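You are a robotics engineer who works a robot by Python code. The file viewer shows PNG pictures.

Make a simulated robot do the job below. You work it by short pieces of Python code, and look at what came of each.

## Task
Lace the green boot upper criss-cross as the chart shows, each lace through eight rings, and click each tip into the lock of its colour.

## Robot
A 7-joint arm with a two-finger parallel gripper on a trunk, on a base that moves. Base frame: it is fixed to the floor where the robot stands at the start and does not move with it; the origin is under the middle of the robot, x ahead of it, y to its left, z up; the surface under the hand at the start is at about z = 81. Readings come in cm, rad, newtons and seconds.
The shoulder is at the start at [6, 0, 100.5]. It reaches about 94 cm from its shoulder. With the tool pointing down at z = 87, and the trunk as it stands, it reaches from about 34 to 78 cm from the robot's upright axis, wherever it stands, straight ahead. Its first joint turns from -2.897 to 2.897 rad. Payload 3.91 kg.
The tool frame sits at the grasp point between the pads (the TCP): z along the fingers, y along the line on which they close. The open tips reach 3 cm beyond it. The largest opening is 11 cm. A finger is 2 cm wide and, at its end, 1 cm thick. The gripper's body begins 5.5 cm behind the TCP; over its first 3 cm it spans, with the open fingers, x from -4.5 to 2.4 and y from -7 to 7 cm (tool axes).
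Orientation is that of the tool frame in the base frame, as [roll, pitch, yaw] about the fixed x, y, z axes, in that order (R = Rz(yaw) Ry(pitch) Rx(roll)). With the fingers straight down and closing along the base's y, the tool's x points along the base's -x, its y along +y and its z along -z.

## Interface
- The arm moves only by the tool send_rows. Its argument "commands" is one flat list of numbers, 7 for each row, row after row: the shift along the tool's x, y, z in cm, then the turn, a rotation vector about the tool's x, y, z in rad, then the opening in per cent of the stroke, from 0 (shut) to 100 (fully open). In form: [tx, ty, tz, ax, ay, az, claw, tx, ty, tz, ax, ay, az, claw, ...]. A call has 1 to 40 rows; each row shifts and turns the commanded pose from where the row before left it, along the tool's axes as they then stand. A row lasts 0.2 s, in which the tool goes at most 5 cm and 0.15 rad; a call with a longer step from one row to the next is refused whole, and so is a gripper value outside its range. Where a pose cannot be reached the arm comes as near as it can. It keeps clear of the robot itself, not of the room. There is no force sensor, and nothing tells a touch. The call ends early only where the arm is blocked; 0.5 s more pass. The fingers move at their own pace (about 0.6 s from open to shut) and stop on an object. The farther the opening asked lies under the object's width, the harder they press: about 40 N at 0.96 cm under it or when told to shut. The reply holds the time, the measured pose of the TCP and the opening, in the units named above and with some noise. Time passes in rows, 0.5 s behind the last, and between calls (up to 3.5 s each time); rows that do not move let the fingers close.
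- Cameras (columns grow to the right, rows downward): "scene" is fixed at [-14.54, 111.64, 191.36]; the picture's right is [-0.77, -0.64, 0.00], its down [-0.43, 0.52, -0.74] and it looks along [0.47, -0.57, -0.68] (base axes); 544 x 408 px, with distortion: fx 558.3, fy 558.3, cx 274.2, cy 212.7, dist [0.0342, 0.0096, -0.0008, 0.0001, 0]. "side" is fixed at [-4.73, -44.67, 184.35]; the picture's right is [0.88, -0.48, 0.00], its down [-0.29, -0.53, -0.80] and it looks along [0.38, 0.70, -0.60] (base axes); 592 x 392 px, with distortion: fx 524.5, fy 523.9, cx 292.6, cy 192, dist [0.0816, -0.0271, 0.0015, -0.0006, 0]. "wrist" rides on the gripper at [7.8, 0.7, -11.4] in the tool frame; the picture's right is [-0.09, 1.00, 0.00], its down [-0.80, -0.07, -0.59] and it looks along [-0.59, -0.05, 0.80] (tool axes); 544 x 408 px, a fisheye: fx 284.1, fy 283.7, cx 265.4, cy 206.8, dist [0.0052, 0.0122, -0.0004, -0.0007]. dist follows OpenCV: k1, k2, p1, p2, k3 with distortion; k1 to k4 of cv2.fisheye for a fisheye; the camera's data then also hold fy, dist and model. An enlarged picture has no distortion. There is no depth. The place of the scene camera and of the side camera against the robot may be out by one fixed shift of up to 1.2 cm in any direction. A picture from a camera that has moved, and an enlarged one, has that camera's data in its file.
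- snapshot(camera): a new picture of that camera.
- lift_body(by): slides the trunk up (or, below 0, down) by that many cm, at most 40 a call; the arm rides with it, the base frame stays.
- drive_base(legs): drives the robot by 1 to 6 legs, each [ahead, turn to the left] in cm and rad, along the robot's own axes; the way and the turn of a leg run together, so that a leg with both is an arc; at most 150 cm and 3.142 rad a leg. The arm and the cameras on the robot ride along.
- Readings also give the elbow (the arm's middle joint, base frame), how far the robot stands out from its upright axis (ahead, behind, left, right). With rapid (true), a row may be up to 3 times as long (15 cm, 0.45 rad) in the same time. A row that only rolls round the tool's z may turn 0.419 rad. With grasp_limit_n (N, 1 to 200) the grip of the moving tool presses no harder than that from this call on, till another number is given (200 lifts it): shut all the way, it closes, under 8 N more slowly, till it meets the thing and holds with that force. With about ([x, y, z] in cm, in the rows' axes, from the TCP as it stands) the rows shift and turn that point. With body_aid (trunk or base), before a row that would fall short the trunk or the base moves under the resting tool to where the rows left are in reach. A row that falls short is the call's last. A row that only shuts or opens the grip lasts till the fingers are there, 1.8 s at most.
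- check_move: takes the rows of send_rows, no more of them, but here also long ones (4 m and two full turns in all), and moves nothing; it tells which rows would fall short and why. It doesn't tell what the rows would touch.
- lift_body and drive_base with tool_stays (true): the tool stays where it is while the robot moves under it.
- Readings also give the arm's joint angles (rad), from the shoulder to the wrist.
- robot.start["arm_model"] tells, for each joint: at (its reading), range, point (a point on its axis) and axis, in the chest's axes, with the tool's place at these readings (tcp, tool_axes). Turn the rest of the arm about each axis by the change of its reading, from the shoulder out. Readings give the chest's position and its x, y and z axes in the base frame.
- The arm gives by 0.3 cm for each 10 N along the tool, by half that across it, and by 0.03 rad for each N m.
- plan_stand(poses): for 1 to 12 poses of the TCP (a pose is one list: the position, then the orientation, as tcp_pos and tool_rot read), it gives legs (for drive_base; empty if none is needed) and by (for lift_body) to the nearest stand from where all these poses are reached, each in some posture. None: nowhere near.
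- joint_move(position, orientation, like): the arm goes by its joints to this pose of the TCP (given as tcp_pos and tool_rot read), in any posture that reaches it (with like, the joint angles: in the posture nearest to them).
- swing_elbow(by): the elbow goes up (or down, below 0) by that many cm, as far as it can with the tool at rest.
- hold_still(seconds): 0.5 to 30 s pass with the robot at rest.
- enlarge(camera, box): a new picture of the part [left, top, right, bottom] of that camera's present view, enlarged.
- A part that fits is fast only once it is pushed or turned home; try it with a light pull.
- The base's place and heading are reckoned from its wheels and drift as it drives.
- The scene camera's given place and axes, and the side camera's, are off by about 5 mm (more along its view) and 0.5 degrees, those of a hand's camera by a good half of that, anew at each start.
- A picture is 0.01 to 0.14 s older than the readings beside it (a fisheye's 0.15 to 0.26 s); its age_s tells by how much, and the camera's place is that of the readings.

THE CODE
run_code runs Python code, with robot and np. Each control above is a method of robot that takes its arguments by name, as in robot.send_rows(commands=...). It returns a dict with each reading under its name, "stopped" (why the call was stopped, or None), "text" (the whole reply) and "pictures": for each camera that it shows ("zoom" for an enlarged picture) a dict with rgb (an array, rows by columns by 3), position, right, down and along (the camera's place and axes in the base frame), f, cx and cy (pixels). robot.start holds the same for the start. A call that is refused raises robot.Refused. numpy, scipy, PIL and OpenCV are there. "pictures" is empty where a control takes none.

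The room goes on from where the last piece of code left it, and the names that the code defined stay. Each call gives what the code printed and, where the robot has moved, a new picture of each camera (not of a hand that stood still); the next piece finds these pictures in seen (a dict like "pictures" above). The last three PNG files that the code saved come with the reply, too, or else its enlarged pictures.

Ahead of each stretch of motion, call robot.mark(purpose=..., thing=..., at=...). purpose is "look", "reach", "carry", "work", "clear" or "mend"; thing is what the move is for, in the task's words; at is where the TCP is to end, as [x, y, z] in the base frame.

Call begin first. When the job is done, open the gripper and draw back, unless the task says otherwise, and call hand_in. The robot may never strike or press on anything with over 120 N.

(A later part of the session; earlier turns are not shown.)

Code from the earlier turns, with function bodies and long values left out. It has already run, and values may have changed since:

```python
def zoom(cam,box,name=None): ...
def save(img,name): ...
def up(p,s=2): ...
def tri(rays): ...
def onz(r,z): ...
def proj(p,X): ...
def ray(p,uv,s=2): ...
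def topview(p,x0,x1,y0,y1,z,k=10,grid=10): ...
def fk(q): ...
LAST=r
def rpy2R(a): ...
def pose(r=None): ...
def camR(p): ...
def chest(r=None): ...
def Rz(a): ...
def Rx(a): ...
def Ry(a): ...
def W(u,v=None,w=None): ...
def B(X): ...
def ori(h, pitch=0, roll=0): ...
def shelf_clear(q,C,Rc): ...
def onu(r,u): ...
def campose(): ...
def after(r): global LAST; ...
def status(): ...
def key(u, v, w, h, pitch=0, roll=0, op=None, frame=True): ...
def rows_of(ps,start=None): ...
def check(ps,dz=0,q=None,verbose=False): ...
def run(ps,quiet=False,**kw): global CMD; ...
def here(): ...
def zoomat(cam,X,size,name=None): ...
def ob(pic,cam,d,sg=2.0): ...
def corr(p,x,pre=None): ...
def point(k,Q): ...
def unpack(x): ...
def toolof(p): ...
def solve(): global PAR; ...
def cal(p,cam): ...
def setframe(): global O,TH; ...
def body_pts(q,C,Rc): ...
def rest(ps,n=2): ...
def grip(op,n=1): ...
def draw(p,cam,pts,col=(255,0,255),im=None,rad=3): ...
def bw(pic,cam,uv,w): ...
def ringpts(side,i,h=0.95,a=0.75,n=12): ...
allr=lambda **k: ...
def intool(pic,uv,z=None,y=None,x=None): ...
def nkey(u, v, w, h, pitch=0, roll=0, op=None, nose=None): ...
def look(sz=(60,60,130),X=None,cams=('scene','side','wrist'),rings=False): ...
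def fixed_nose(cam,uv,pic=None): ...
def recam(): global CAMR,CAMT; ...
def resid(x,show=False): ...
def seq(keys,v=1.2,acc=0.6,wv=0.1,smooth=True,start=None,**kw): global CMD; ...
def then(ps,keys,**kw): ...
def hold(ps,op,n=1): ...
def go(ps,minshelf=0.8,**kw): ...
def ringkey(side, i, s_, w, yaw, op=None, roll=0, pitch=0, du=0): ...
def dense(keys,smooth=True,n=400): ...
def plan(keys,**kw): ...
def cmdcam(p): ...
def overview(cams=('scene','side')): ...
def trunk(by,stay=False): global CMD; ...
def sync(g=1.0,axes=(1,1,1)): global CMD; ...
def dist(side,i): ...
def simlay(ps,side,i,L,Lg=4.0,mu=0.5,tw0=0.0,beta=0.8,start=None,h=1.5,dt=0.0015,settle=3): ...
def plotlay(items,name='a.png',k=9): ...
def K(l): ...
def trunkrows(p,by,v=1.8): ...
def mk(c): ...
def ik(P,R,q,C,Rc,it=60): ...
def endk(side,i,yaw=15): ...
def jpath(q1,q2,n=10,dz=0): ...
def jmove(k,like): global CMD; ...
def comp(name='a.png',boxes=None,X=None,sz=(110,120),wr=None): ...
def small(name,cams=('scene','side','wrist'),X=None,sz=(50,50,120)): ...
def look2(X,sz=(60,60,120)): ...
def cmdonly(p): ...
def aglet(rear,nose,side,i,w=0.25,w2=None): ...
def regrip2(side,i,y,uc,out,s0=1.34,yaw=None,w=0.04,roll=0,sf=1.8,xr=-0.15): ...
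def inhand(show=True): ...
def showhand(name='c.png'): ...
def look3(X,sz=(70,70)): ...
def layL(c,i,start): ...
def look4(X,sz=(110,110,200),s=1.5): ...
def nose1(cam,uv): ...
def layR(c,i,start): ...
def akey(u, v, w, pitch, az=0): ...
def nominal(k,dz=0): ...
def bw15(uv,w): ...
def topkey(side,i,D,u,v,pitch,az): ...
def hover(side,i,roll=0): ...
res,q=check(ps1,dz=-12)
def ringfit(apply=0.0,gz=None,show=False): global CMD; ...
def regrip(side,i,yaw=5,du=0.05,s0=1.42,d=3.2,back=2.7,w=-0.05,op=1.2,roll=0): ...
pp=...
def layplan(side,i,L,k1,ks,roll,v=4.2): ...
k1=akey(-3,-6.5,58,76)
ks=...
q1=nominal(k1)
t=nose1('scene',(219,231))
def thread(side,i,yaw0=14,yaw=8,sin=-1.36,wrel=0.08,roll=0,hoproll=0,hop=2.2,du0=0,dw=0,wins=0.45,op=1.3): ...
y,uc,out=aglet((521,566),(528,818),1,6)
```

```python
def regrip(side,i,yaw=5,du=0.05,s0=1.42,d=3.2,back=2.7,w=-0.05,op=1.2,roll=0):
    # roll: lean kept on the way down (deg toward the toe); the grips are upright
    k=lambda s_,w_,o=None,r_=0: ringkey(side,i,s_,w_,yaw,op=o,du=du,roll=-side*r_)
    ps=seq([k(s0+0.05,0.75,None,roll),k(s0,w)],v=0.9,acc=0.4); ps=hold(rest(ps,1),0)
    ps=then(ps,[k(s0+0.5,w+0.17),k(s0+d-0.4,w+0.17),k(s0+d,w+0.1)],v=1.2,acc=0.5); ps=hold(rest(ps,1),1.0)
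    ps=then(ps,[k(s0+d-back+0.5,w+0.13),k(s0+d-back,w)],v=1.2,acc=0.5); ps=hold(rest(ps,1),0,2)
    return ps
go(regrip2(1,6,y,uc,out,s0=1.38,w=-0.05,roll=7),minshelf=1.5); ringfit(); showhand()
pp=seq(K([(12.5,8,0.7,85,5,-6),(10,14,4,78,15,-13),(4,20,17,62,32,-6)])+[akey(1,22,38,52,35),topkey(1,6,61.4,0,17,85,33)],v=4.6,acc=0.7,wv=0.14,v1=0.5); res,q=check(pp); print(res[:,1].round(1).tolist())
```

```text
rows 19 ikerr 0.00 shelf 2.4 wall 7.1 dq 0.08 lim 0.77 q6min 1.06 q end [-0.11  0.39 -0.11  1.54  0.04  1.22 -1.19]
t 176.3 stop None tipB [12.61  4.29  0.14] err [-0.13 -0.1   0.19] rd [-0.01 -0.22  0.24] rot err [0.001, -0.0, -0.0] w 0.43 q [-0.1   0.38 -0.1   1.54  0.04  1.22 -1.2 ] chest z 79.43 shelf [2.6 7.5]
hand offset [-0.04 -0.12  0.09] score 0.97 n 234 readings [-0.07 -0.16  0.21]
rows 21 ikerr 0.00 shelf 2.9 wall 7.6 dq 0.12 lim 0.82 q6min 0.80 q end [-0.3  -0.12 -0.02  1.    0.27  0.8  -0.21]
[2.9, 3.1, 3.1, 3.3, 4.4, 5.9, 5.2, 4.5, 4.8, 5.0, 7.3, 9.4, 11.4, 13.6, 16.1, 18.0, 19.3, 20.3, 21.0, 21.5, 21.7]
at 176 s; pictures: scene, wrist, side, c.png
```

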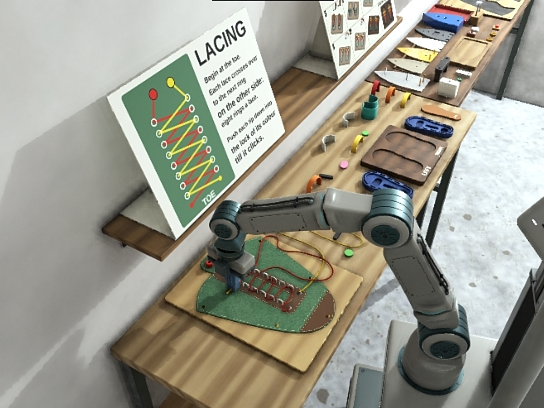

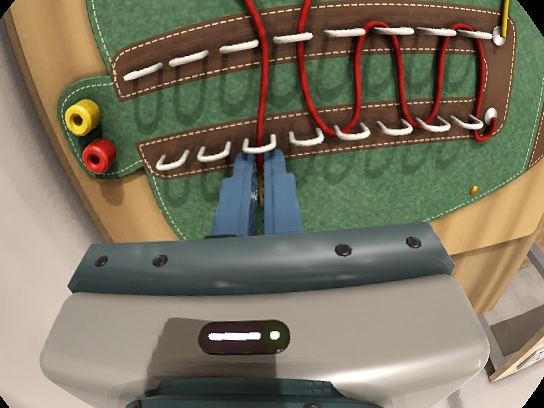

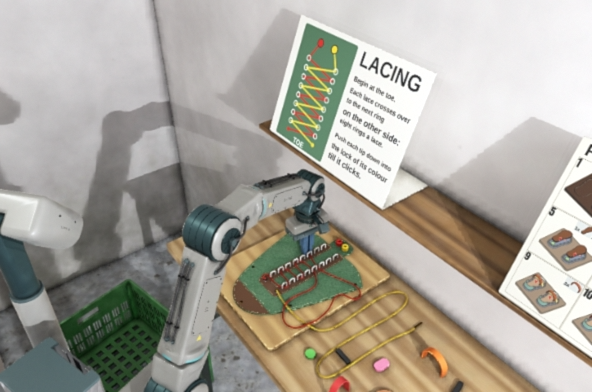

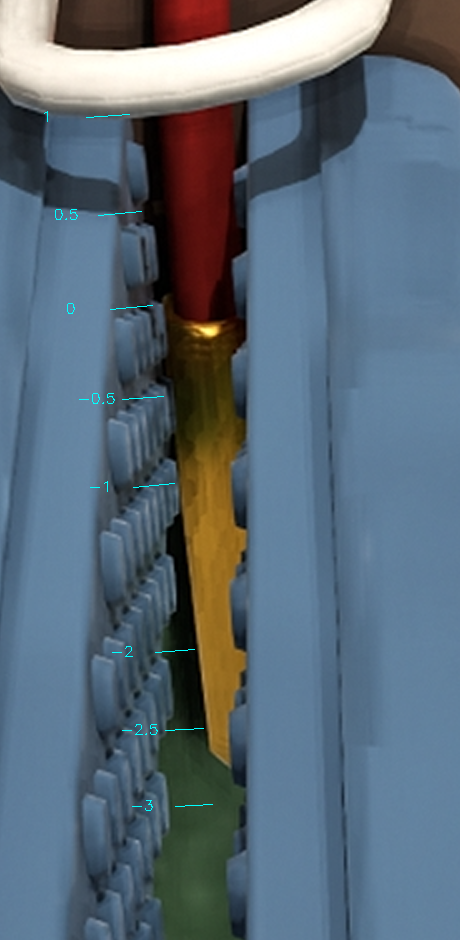

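```python
robot.mark(purpose='work',thing='pull red lace through left ring 6',at=[float(x) for x in pp[-1][0]])
go(rest(pp,1),minshelf=1.5); print(dist(1,6)); look3(W(7,0,0),(85,85))
def layrows(side,i,L,ks,roll,v=4.2,dz=0,pre=None,sim=True):
    pre=pre or []; ps=seq(ks+[hover(-side,i+1,roll)],v=v,acc=0.8,wv=0.14,start=pre[-1] if pre else None); res,q=check(ps,dz=dz); print(res[:,1].round(1).tolist())
    if sim: plotlay([simlay(pre+ps,side,i,L,mu=1.0,Lg=3.6)],k=5,name='b.png')
    return ps
ks=[akey(1,20,47,68,33),akey(6.5,25,34,58,33),key(11,25,20,20,52),key(19,20,9,-10,40,8),key(15.5,15,6,-48,15,18),key(12.3,9.5,4.3,-72,4,20)]
ps=layrows(1,6,62,ks,17)
```

```text
rows 22 ikerr 0.00 shelf 2.9 wall 7.6 dq 0.12 lim 0.82 q6min 0.80 q end [-0.3  -0.12 -0.02  1.    0.27  0.8  -0.21]
t 181.2 stop None tipB [-0.11 16.92 59.83] err [-0.11 -0.08  0.15] rd [ 0.04 -0.02  0.07] rot err [-0.002, -0.002, -0.001] w 0.43 q [-0.26 -0.12  0.01  0.99  0.28  0.81 -0.22] chest z 79.43 shelf [21.9 28.5]
61.41653271267591
rows 30 ikerr 0.00 shelf 2.2 wall 7.9 dq 0.33 lim 0.81 q6min 0.61 q end [-0.13  0.2  -0.2   1.76  0.07  0.89  1.49]
[21.4, 20.8, 19.8, 18.3, 16.4, 14.0, 11.0, 7.8, 5.6, 4.7, 3.9, 3.1, 3.2, 4.8, 5.1, 5.4, 4.7, 4.0, 3.4, 2.9, 2.5, 2.2, 2.7, 3.7, 4.4, 4.5, 4.1, 3.8, 3.6, 3.6]
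at 182 s; pictures: scene, wrist, side, a.png, b.png
```

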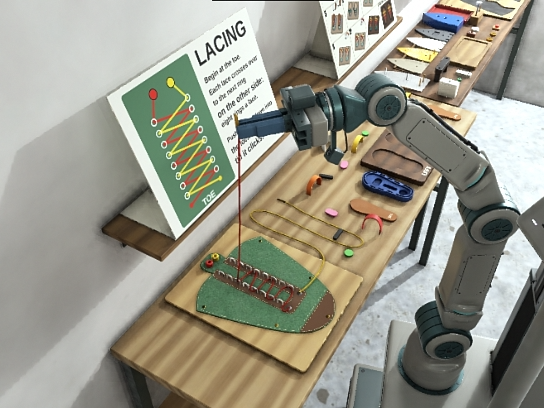

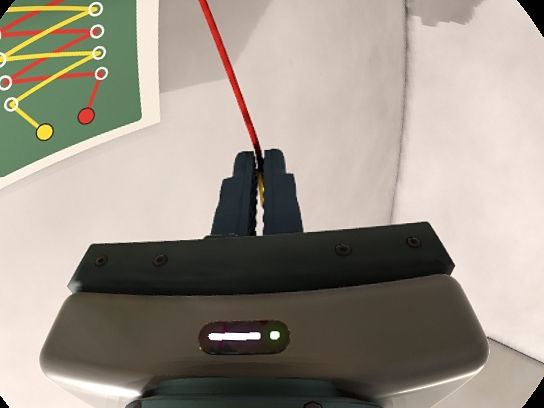

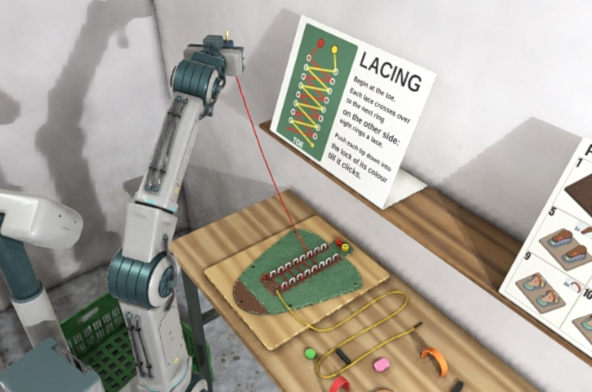

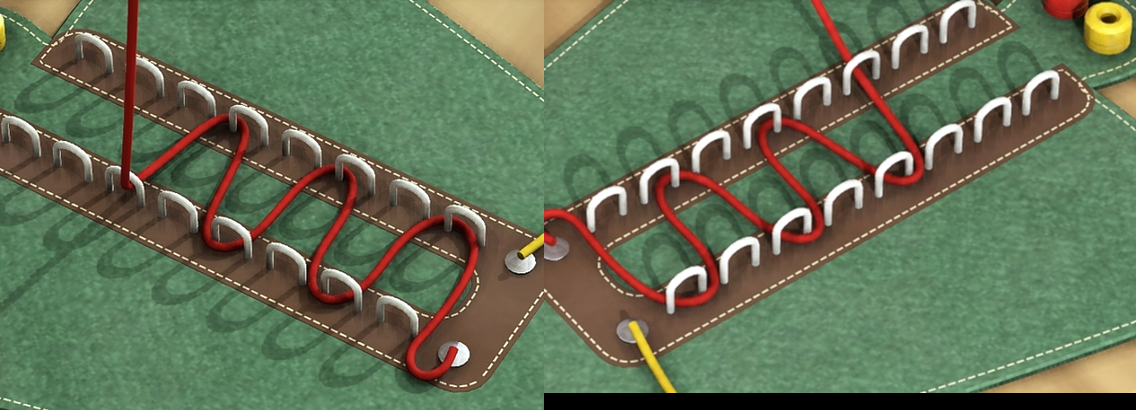

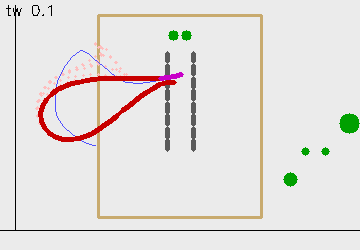

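```python
ks=[akey(1,20,47,68,33),akey(6,24,34,58,33),key(10.5,25,20,15,50),key(15.5,20,9,-25,32,12),key(12.3,10,4.5,-70,5,20)]
ps=layrows(1,6,62,ks,17,sim=False)
robot.mark(purpose='carry',thing='red lace tip to right ring 7',at=[float(x) for x in ps[-1][0]])
go(rest(ps,2),minshelf=1.5); look4(W(14,1.5,1.5),(100,70,170)); ringfit(apply=0.8)
```

```text
rows 29 ikerr 0.00 shelf 3.5 wall 8.4 dq 0.32 lim 0.81 q6min 0.65 q end [-0.08  0.2  -0.14  1.76  0.05  0.89  1.51]
[21.4, 20.8, 19.8, 18.3, 16.4, 14.0, 11.0, 7.9, 6.2, 5.3, 4.6, 3.9, 3.9, 4.6, 6.5, 6.0, 4.7, 5.2, 5.1, 4.9, 4.9, 4.9, 4.9, 4.7, 4.4, 3.9, 3.7, 3.6, 3.5]
rows 31 ikerr 0.00 shelf 3.5 wall 8.4 dq 0.32 lim 0.81 q6min 0.65 q end [-0.08  0.2  -0.14  1.76  0.05  0.89  1.51]
t 188.4 stop None tipB [13.63  1.04  2.56] err [-0.17 -0.1  -0.03] rd [-0.1  -0.01  0.04] rot err [0.002, -0.004, -0.001] w 0.43 q [-0.09  0.2  -0.15  1.76  0.04  0.89  1.51] chest z 79.43 shelf [3.5 8.5]
hand offset [-0.09 -0.08  0.03] score 0.80 n 171 readings [-0.14 -0.06  0.  ]
at 188 s; pictures: scene, wrist, side, a.png, c.png
```

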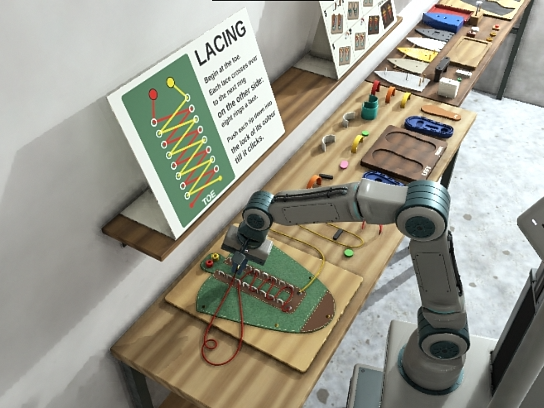

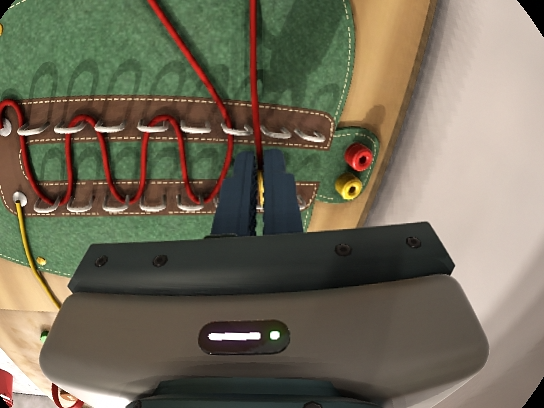

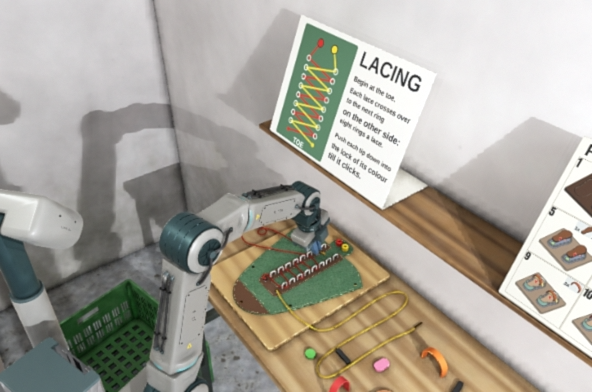

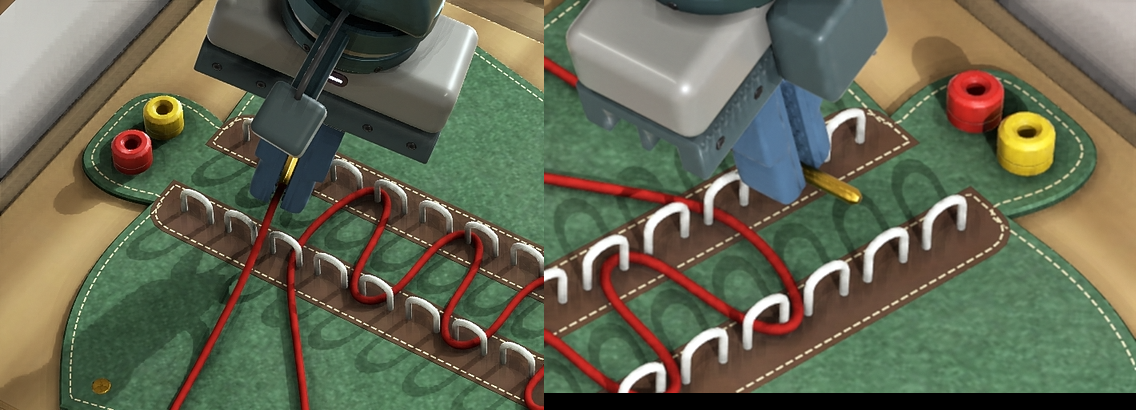

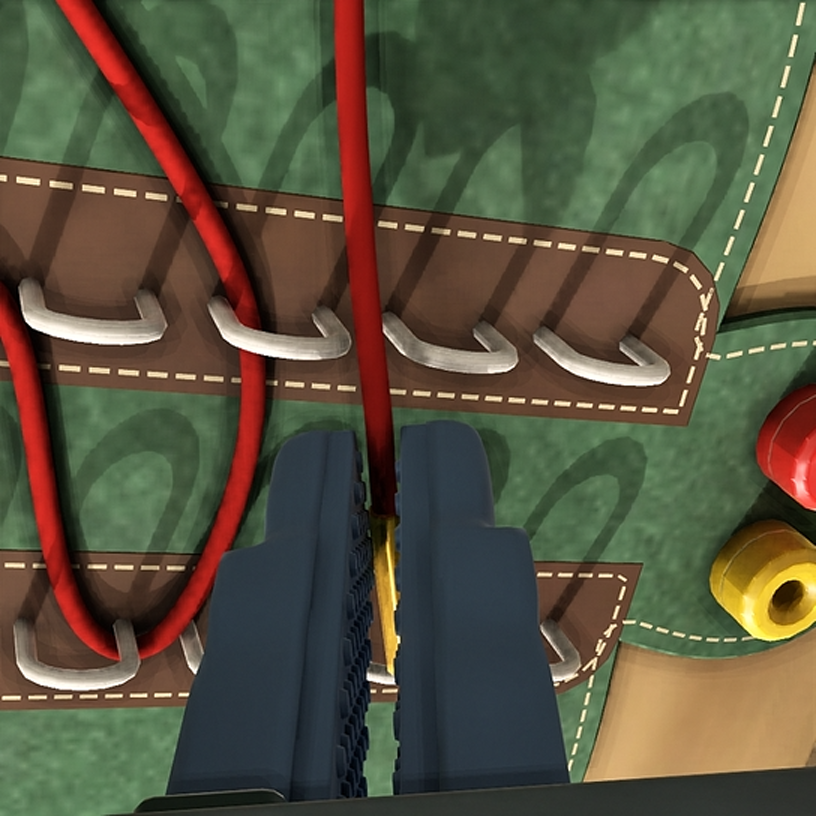

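```python
def gapdu(i,uv,w=2.7):
    b=bw15(uv,w); d=(i-1)*2.495-1.25-b[0]-0.28; print('lace at',b,'du0 %.2f'%d); return float(np.clip(d,-0.9,0.4))
du0=gapdu(7,(375,385)); t=nose1('side',(856,198)); assert abs(t[2]-2.75)<0.3
robot.mark(purpose='work',thing='red lace tip through right ring 7',at=[float(x) for x in ringkey(-1,7,-1.38,0.2,8)[0]])
go(thread(-1,7,du0=du0,roll=8,hoproll=16),minshelf=1.5); look4(W(15,-1.5,0.5),(70,70,160),s=2)
```

```text
lace at [13.28  2.58  2.7 ] du0 0.16
tool [-2.73  0.    2.87] boot [14.44 -1.55  2.74]
rows 16 ikerr 0.00 shelf 2.5 wall 6.4 dq 0.08 lim 0.83 q6min 0.91 q end [-0.05  0.22 -0.21  1.73  0.04  0.91  1.61]
t 191.9 stop None tipB [15.2  -4.    2.43] err [ 0.1   0.09 -0.12] rd [ 0.2   0.07 -0.12] rot err [-0.0, 0.001, -0.005] w 1.28 q [-0.05  0.22 -0.21  1.73  0.04  0.91  1.6 ] chest z 79.43 shelf [2.7 7.5]
at 192 s; pictures: scene, wrist, side, a.png, c.png
```

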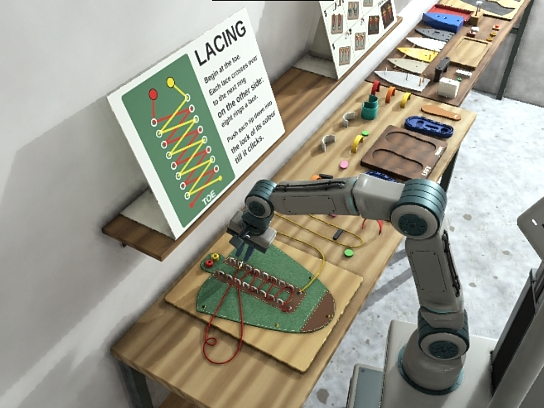

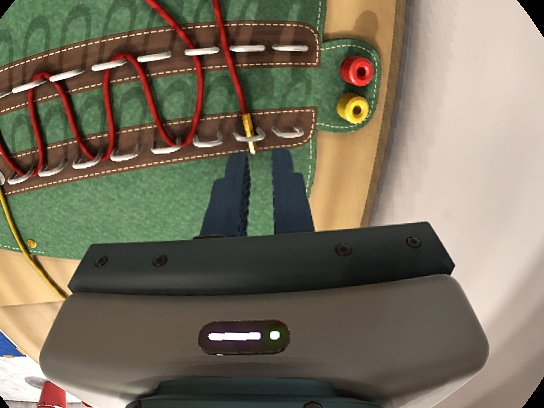

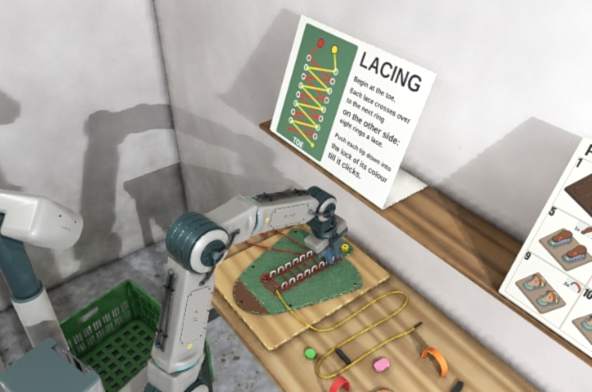

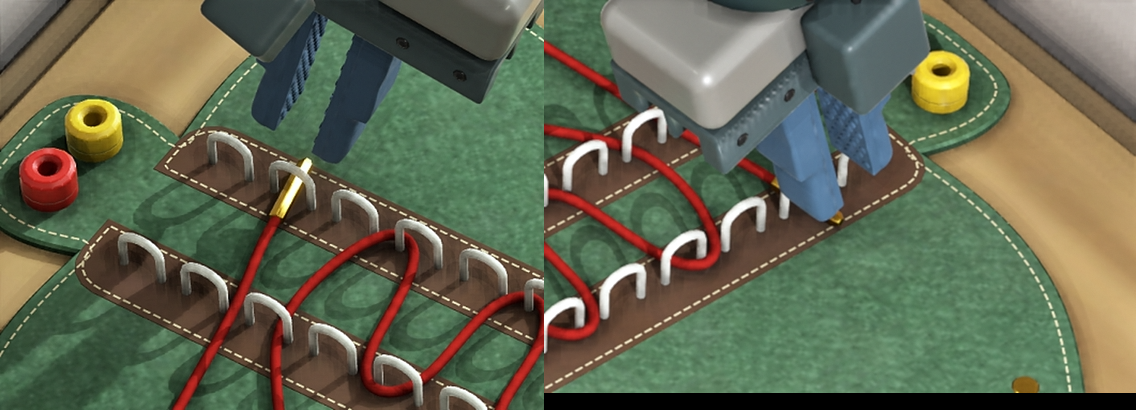

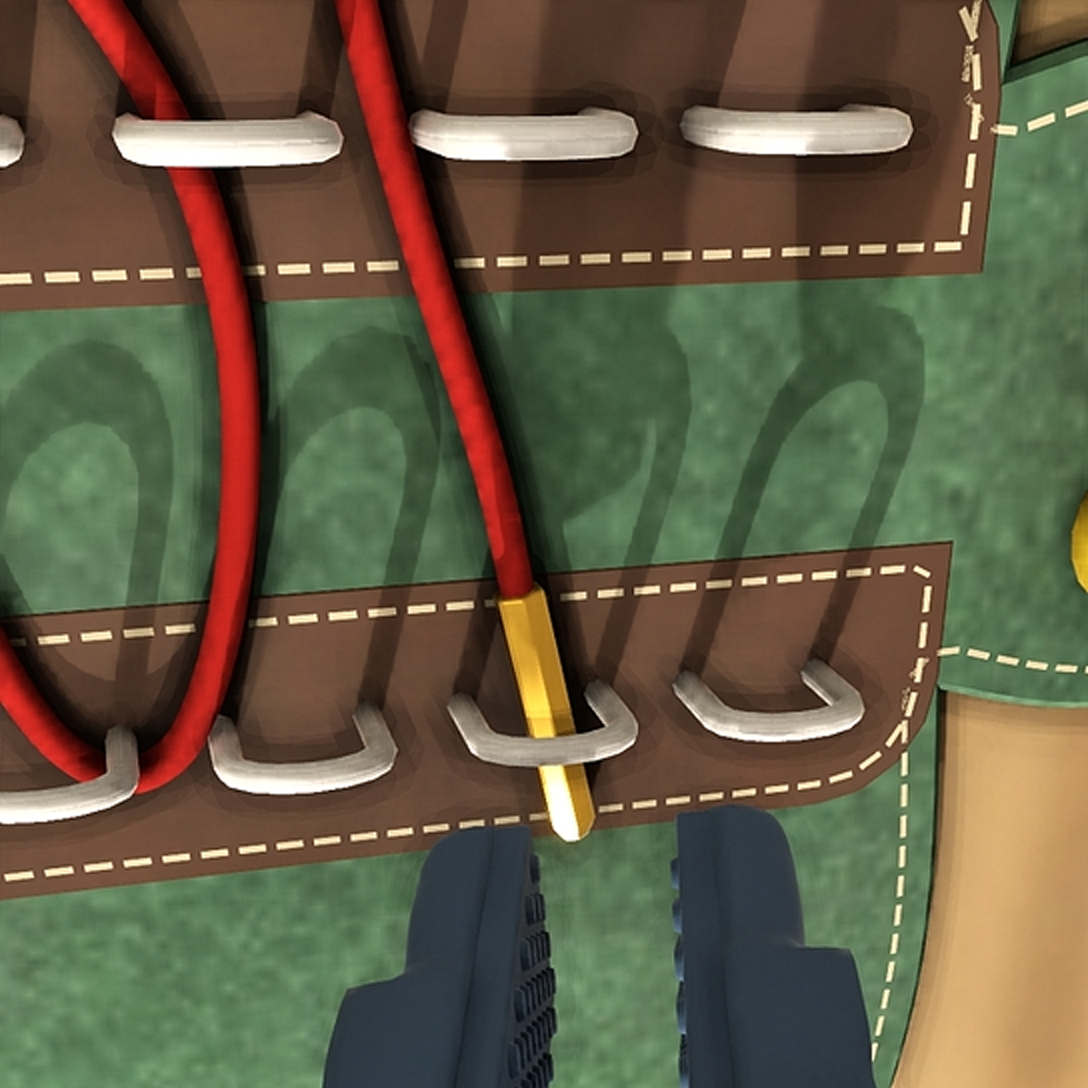

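```python
ringfit(apply=0.8); y,uc,out=aglet((519,594),(570,829),-1,7)
rg=regrip2(-1,7,y,uc,out,s0=1.4,w=-0.05,roll=11)
for dz in (0,-5,-9):
    check(rg,dz=dz); check([ringkey(1,8,1.4,0.2,5,op=1),ringkey(1,8,4.8,0.2,5,op=1)],dz=dz)
```

```text
hand offset [ 0.13  0.15 -0.16] score 0.87 n 188 readings [ 0.15  0.08 -0.12]
rear [14.87 -1.41  0.25] nose [15.33 -4.03  0.25] len 2.66 yaw 9.9 du 0.10 out 1.44
rows 20 ikerr 0.00 shelf 1.0 wall 4.6 dq 0.10 lim 0.78 q6min 0.93 q end [-0.    0.4  -0.21  1.52  0.09  1.23  1.56]
rows 2 ikerr 0.00 shelf 0.5 wall 2.3 dq 0.06 lim 0.68 q6min 1.30 q end [ 0.14  0.56  0.3   1.28 -0.16  1.33 -1.03]
rows 20 ikerr 0.00 shelf 2.0 wall 4.6 dq 0.10 lim 0.65 q6min 1.07 q end [-0.01  0.38 -0.22  1.42  0.08  1.36  1.57]
rows 2 ikerr 0.00 shelf 1.5 wall 2.3 dq 0.07 lim 0.55 q6min 1.43 q end [ 0.12  0.54  0.29  1.16 -0.15  1.46 -1.04]
rows 20 ikerr 0.00 shelf 2.8 wall 4.6 dq 0.10 lim 0.53 q6min 1.18 q end [-0.    0.37 -0.22  1.31  0.08  1.47  1.57]
rows 2 ikerr 0.00 shelf 2.1 wall 2.3 dq 0.07 lim 0.43 q6min 1.55 q end [ 0.11  0.55  0.28  1.03 -0.14  1.58 -1.05]
at 192 s; pictures: 442_zoom.png
```

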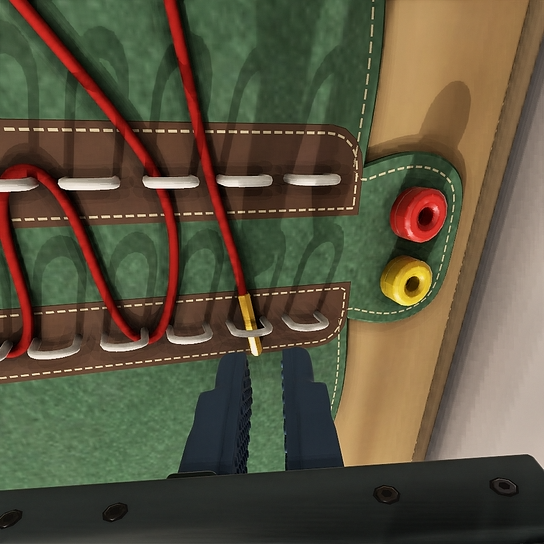

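```python
def table_clear(q,C,Rc):
    p,Rr,pts,axs=fk(q); seg=[pts[1]+(pts[3]-pts[1])*t for t in np.linspace(0.1,1,12)]+[pts[4]+(pts[5]-pts[4])*t for t in np.linspace(0,1,8)]
    b=B(np.array(seg)@Rc.T+C); du=np.maximum(-17.2-b[:,0],0); dw=np.maximum(b[:,2]-2,0); return (np.hypot(du,dw)-6).min()
_check=check
def check(ps,dz=0,q=None,verbose=False):
    res,qe=_check(ps,dz,q,verbose); C,Rc=chest(); C=C+[0,0,dz]; qq=np.array(LAST['joint angles']) if q is None else q; m=99
    for p,r,o in ps[::2]+ps[-1:]:
        qq,e=ik(p,r,qq,C,Rc); m=min(m,table_clear(qq,C,Rc))
    if m<5: print('table clearance %.1f'%m)
    if m<1: res[:,1]=0
    return res,qe
robot.mark(purpose='work',thing='red lace tip out of right ring 7',at=[float(x) for x in ringkey(-1,7,1.8,0.0,5)[0]])
trunk(-9,stay=True); d=ringfit(apply=0.9)
go(regrip2(-1,7,y,uc,out,s0=1.4,w=-0.05,roll=11),minshelf=1.5); ringfit(); showhand()
pp=seq(K([(15,-8,0.7,-85,5,8),(12,-13,3.5,-76,14,18),(6,-18,14,-55,32,10)])+[akey(2,-19,33,56,0),topkey(-1,7,54.2,1,-14,92,0)],v=4.6,acc=0.7,wv=0.14,v1=0.5); res,q=check(pp); print(res[:,1].round(1).tolist())
```

```text
t 193.9 stop None tipB [15.08 -3.95  2.5 ] err [-0.11  0.02  0.07] rd [-0.03 -0.07  0.1 ] rot err [0.001, -0.0, -0.004] w 1.28 q [-0.06  0.19 -0.23  1.52  0.03  1.16  1.61] chest z 70.48 shelf [2.5 7.4]
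hand offset [ 0.04  0.02 -0.04] score 0.88 n 187 readings [-0.07 -0.03  0.08]
rows 20 ikerr 0.00 shelf 2.7 wall 4.6 dq 0.10 lim 0.54 q6min 1.18 q end [-0.01  0.37 -0.23  1.32  0.08  1.47  1.57]
t 199.4 stop None tipB [15.25 -4.4   0.12] err [-0.05 -0.01  0.17] rd [-0.03  0.03  0.07] rot err [-0.0, -0.001, -0.002] w 0.44 q [-0.01  0.37 -0.23  1.31  0.08  1.47  1.57] chest z 70.49 shelf [2.8 4.8]
hand offset [0.   0.07 0.07] score 0.85 n 183 readings [-0.04  0.01  0.12]
rows 22 ikerr 0.00 shelf 2.7 wall 5.1 dq 0.14 lim 0.57 q6min 0.77 q end [-0.28 -0.4  -0.21  1.24 -0.68  0.77  0.42]
[3.1, 2.9, 2.7, 2.7, 3.8, 6.2, 7.6, 5.4, 5.2, 5.7, 6.3, 8.9, 12.0, 14.8, 17.5, 20.1, 22.0, 23.1, 23.8, 24.3, 24.6, 24.8]
at 199 s; pictures: scene, wrist, side, c.png
```

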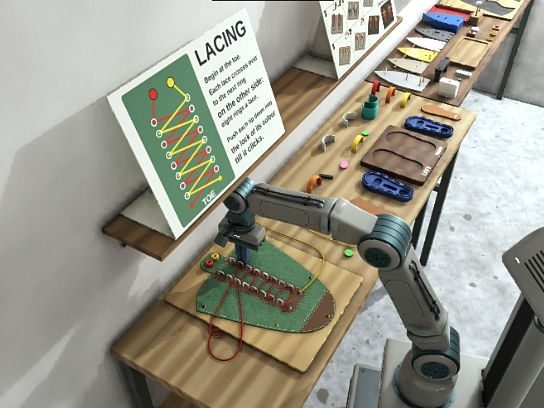

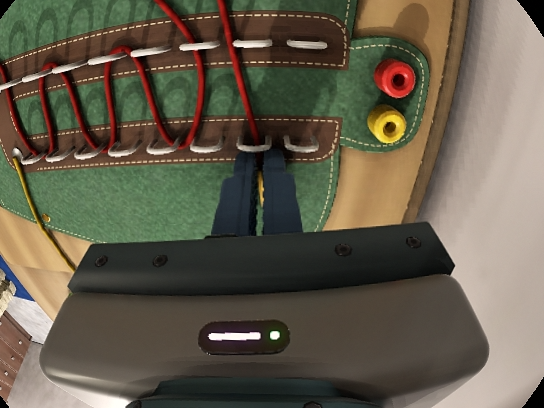

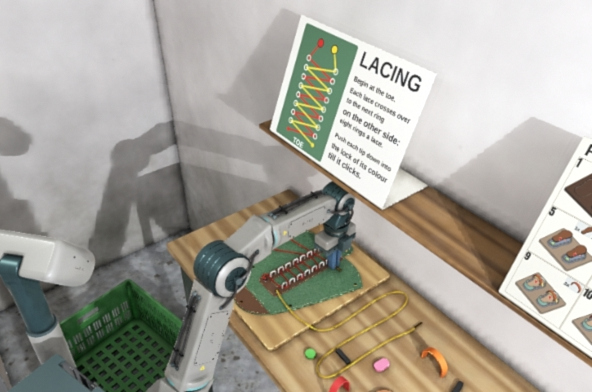

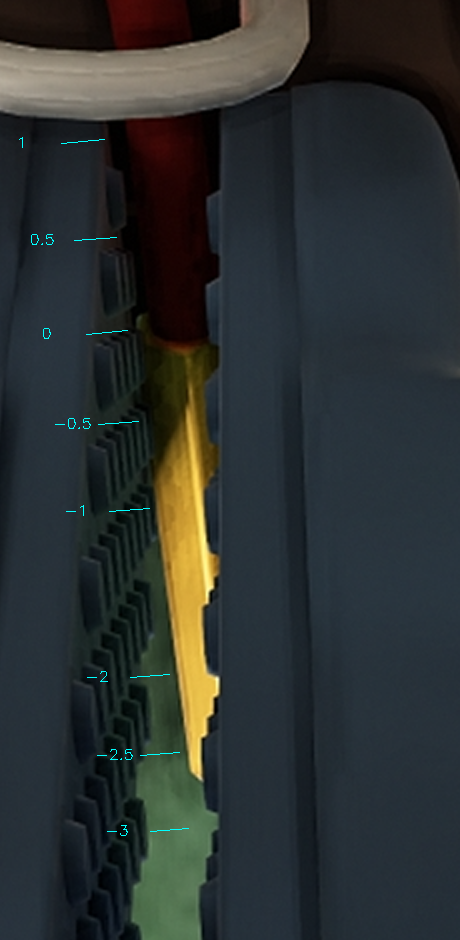

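```python
robot.mark(purpose='work',thing='pull red lace through right ring 7',at=[float(x) for x in pp[-1][0]])
go(rest(pp,1),minshelf=1.5); print(dist(-1,7)); look3(W(9,0,0),(90,90))
k1=akey(2,-10,43,72); ks=[akey(5.5,-15.5,32,60),key(11,-18,19,10,54),key(18.5,-17,8,35,38,-12),key(17.5,-13,5.5,58,14,-22),key(15.3,-8.5,4.3,72,4,-25)]
q1=layplan(-1,7,55,k1,ks,23)
```

```text
rows 23 ikerr 0.00 shelf 2.7 wall 5.1 dq 0.14 lim 0.57 q6min 0.77 q end [-0.28 -0.4  -0.21  1.24 -0.68  0.77  0.42]
t 205.2 stop None tipB [  0.93 -14.14  52.53] err [-0.07 -0.14  0.11] rd [-0.04 -0.06  0.15] rot err [0.001, -0.003, -0.002] w 0.44 q [ 0.53 -0.37  0.09  1.23  0.12  0.67 -0.06] chest z 70.48 shelf [24.7 34.3]
54.25246034893037
joint move clearance 22.0 [ 0.3  -0.35  0.    1.28  0.11  0.96 -0.1 ]
rows 22 ikerr 0.00 shelf 2.8 wall 6.4 dq 0.21 lim 0.83 q6min 0.77 q end [-0.21  0.19 -0.24  1.54 -0.18  1.08 -0.96]
[21.6, 20.8, 19.3, 16.5, 13.2, 11.2, 8.3, 5.7, 5.3, 4.6, 5.7, 4.6, 3.7, 3.1, 2.8, 2.9, 4.0, 4.5, 4.0, 3.8, 3.5, 3.4]
at 206 s; pictures: scene, wrist, side, a.png, b.png
```

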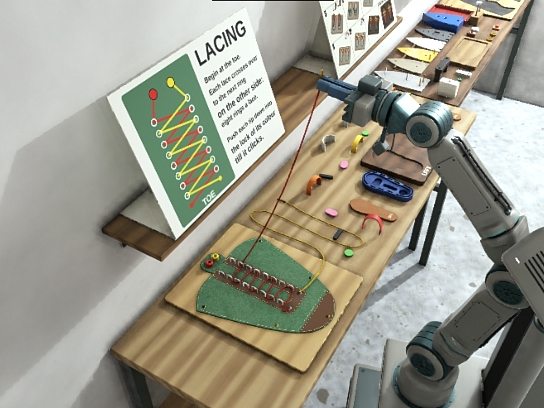

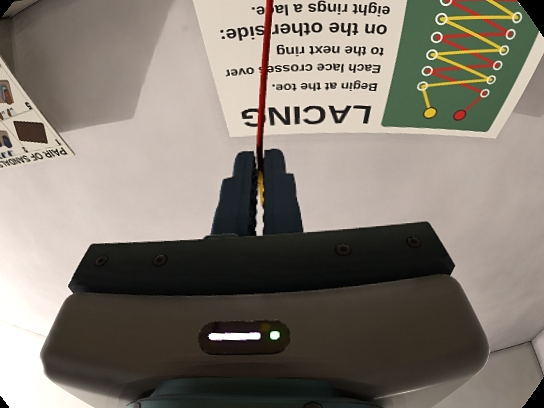

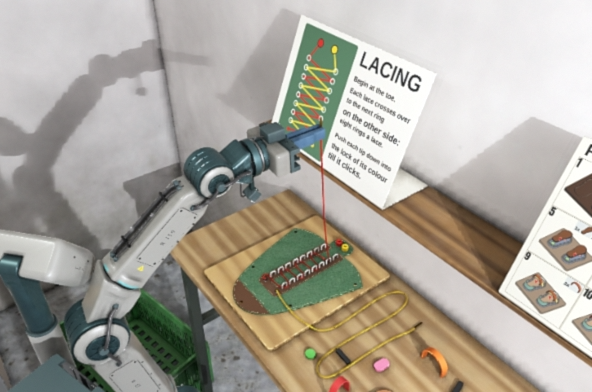

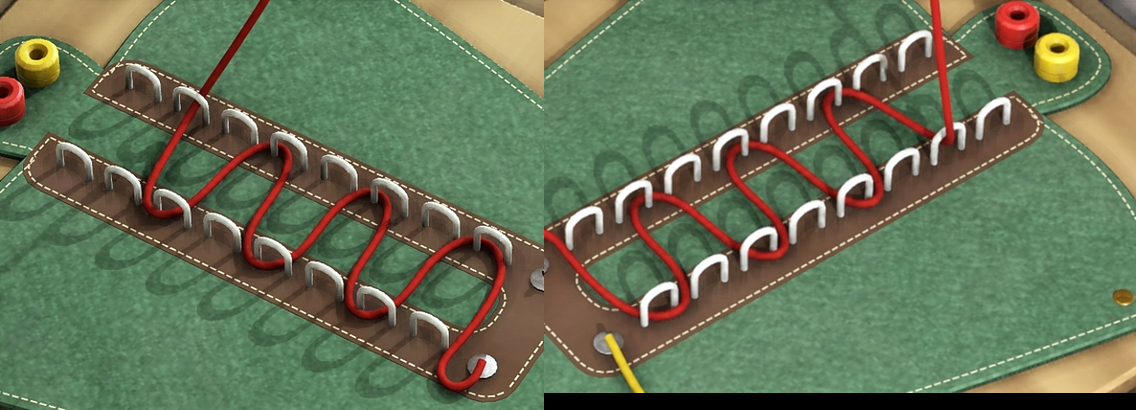

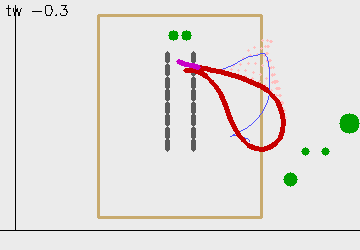

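```python
ks=[akey(2,-11,43,70),akey(5.5,-15,32,60),key(11,-17.5,19,10,54),key(17.5,-17,8,35,38,-12),key(17,-13,5.5,58,14,-22),key(15.1,-8.5,4.3,72,4,-25)]
ps=layrows(-1,7,55,ks,23,sim=False)
robot.mark(purpose='carry',thing='red lace tip to left ring 8',at=[float(x) for x in ps[-1][0]])
go(rest(ps,2),minshelf=1.5); look4(W(16.5,-1.5,1.5),(80,110,170)); ringfit(apply=0.8)
```

```text
rows 25 ikerr 0.00 shelf 3.4 wall 6.9 dq 0.19 lim 0.82 q6min 0.70 q end [-0.06  0.18 -0.07  1.54 -0.23  1.08 -0.93]
[24.8, 24.7, 24.5, 23.9, 22.0, 19.6, 16.3, 13.2, 11.1, 8.0, 5.6, 5.4, 4.9, 5.9, 5.4, 4.5, 3.8, 3.4, 3.5, 4.3, 4.6, 4.1, 3.8, 3.5, 3.4]
rows 27 ikerr 0.00 shelf 3.4 wall 6.9 dq 0.19 lim 0.82 q6min 0.70 q end [-0.06  0.18 -0.07  1.54 -0.23  1.08 -0.93]
t 211.6 stop None tipB [16.35 -1.25  2.61] err [ 0.05 -0.11  0.01] rd [-0.04 -0.15 -0.06] rot err [0.003, -0.004, 0.008] w 0.44 q [-0.08  0.18 -0.1   1.55 -0.22  1.07 -0.93] chest z 70.48 shelf [3.5 7. ]
hand offset [-0.11 -0.06 -0.07] score 0.93 n 153 readings [ 0.01 -0.13 -0.03]
at 212 s; pictures: scene, wrist, side, a.png, c.png
```

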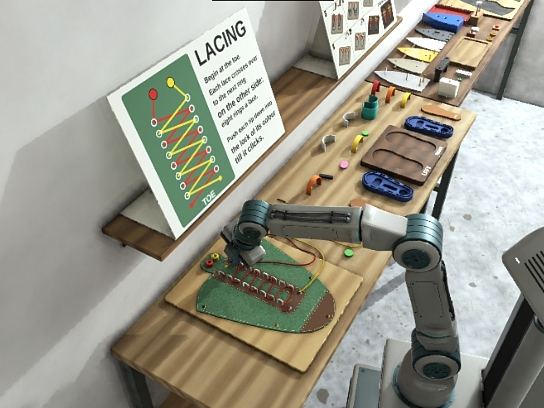

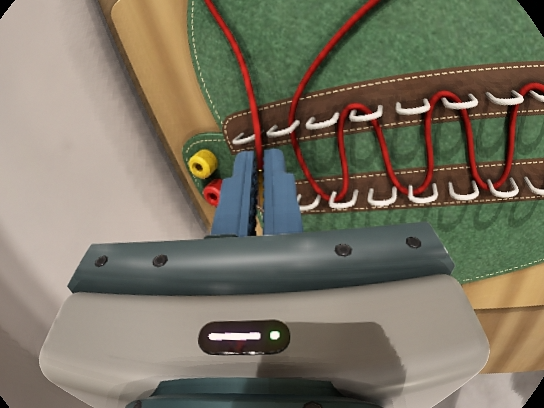

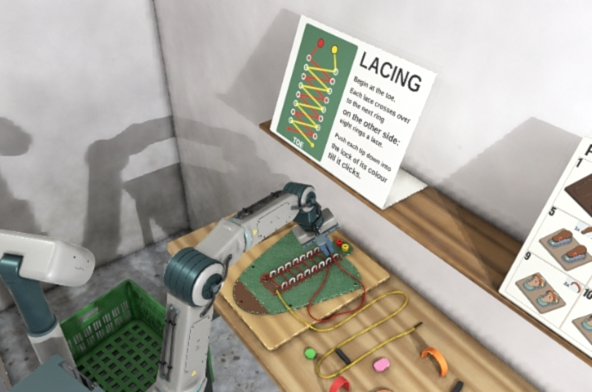

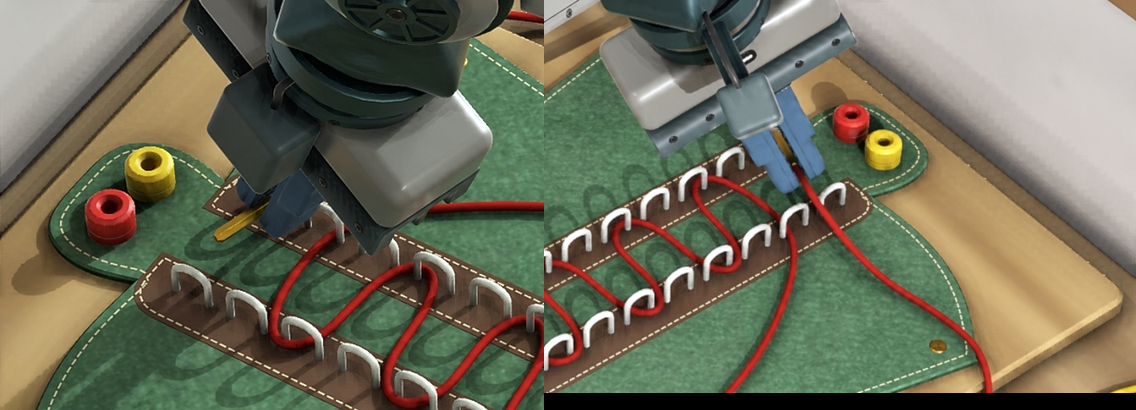

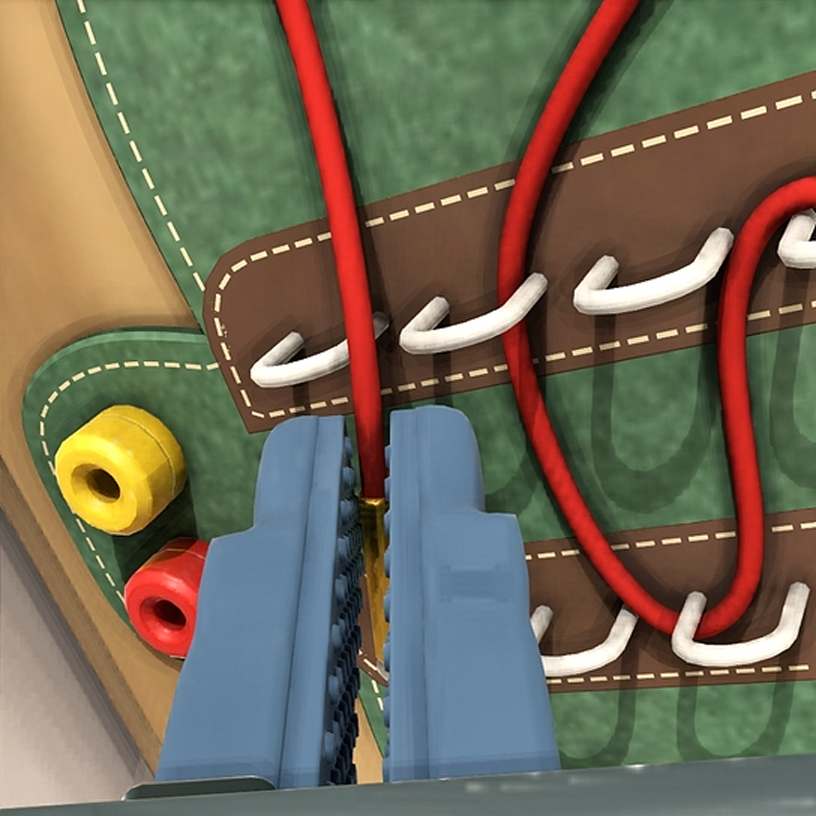

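```python
du0=gapdu(8,(367,378)); t=nose1('scene',(216,236)); assert abs(t[2]-2.75)<0.3
robot.mark(purpose='work',thing='red lace tip through left ring 8',at=[float(x) for x in ringkey(1,8,-1.38,0.3,8)[0]])
go(thread(1,8,du0=du0,roll=11,hoproll=21,wins=0.5),minshelf=1.5); look4(W(17.5,1.5,0.5),(70,70,160),s=2)
save(up(zoomat('wrist',W(22,0,1),70,'w_lock')),'b.png')
```

```text
lace at [15.63 -2.63  2.7 ] du0 0.31
tool [-2.79 -0.    2.79] boot [16.89  1.5   2.75]
rows 16 ikerr 0.00 shelf 2.1 wall 4.4 dq 0.09 lim 0.73 q6min 1.12 q end [-0.09  0.26 -0.05  1.43 -0.16  1.12 -1.09]
t 214.9 stop None tipB [17.8   4.02  2.84] err [ 0.2  -0.06  0.17] rd [ 0.22 -0.03 -0.  ] rot err [0.002, 0.003, -0.003] w 1.26 q [-0.09  0.26 -0.04  1.42 -0.16  1.13 -1.09] chest z 70.48 shelf [2.1 5.9]
at 215 s; pictures: scene, wrist, side, a.png, c.png, b.png
```

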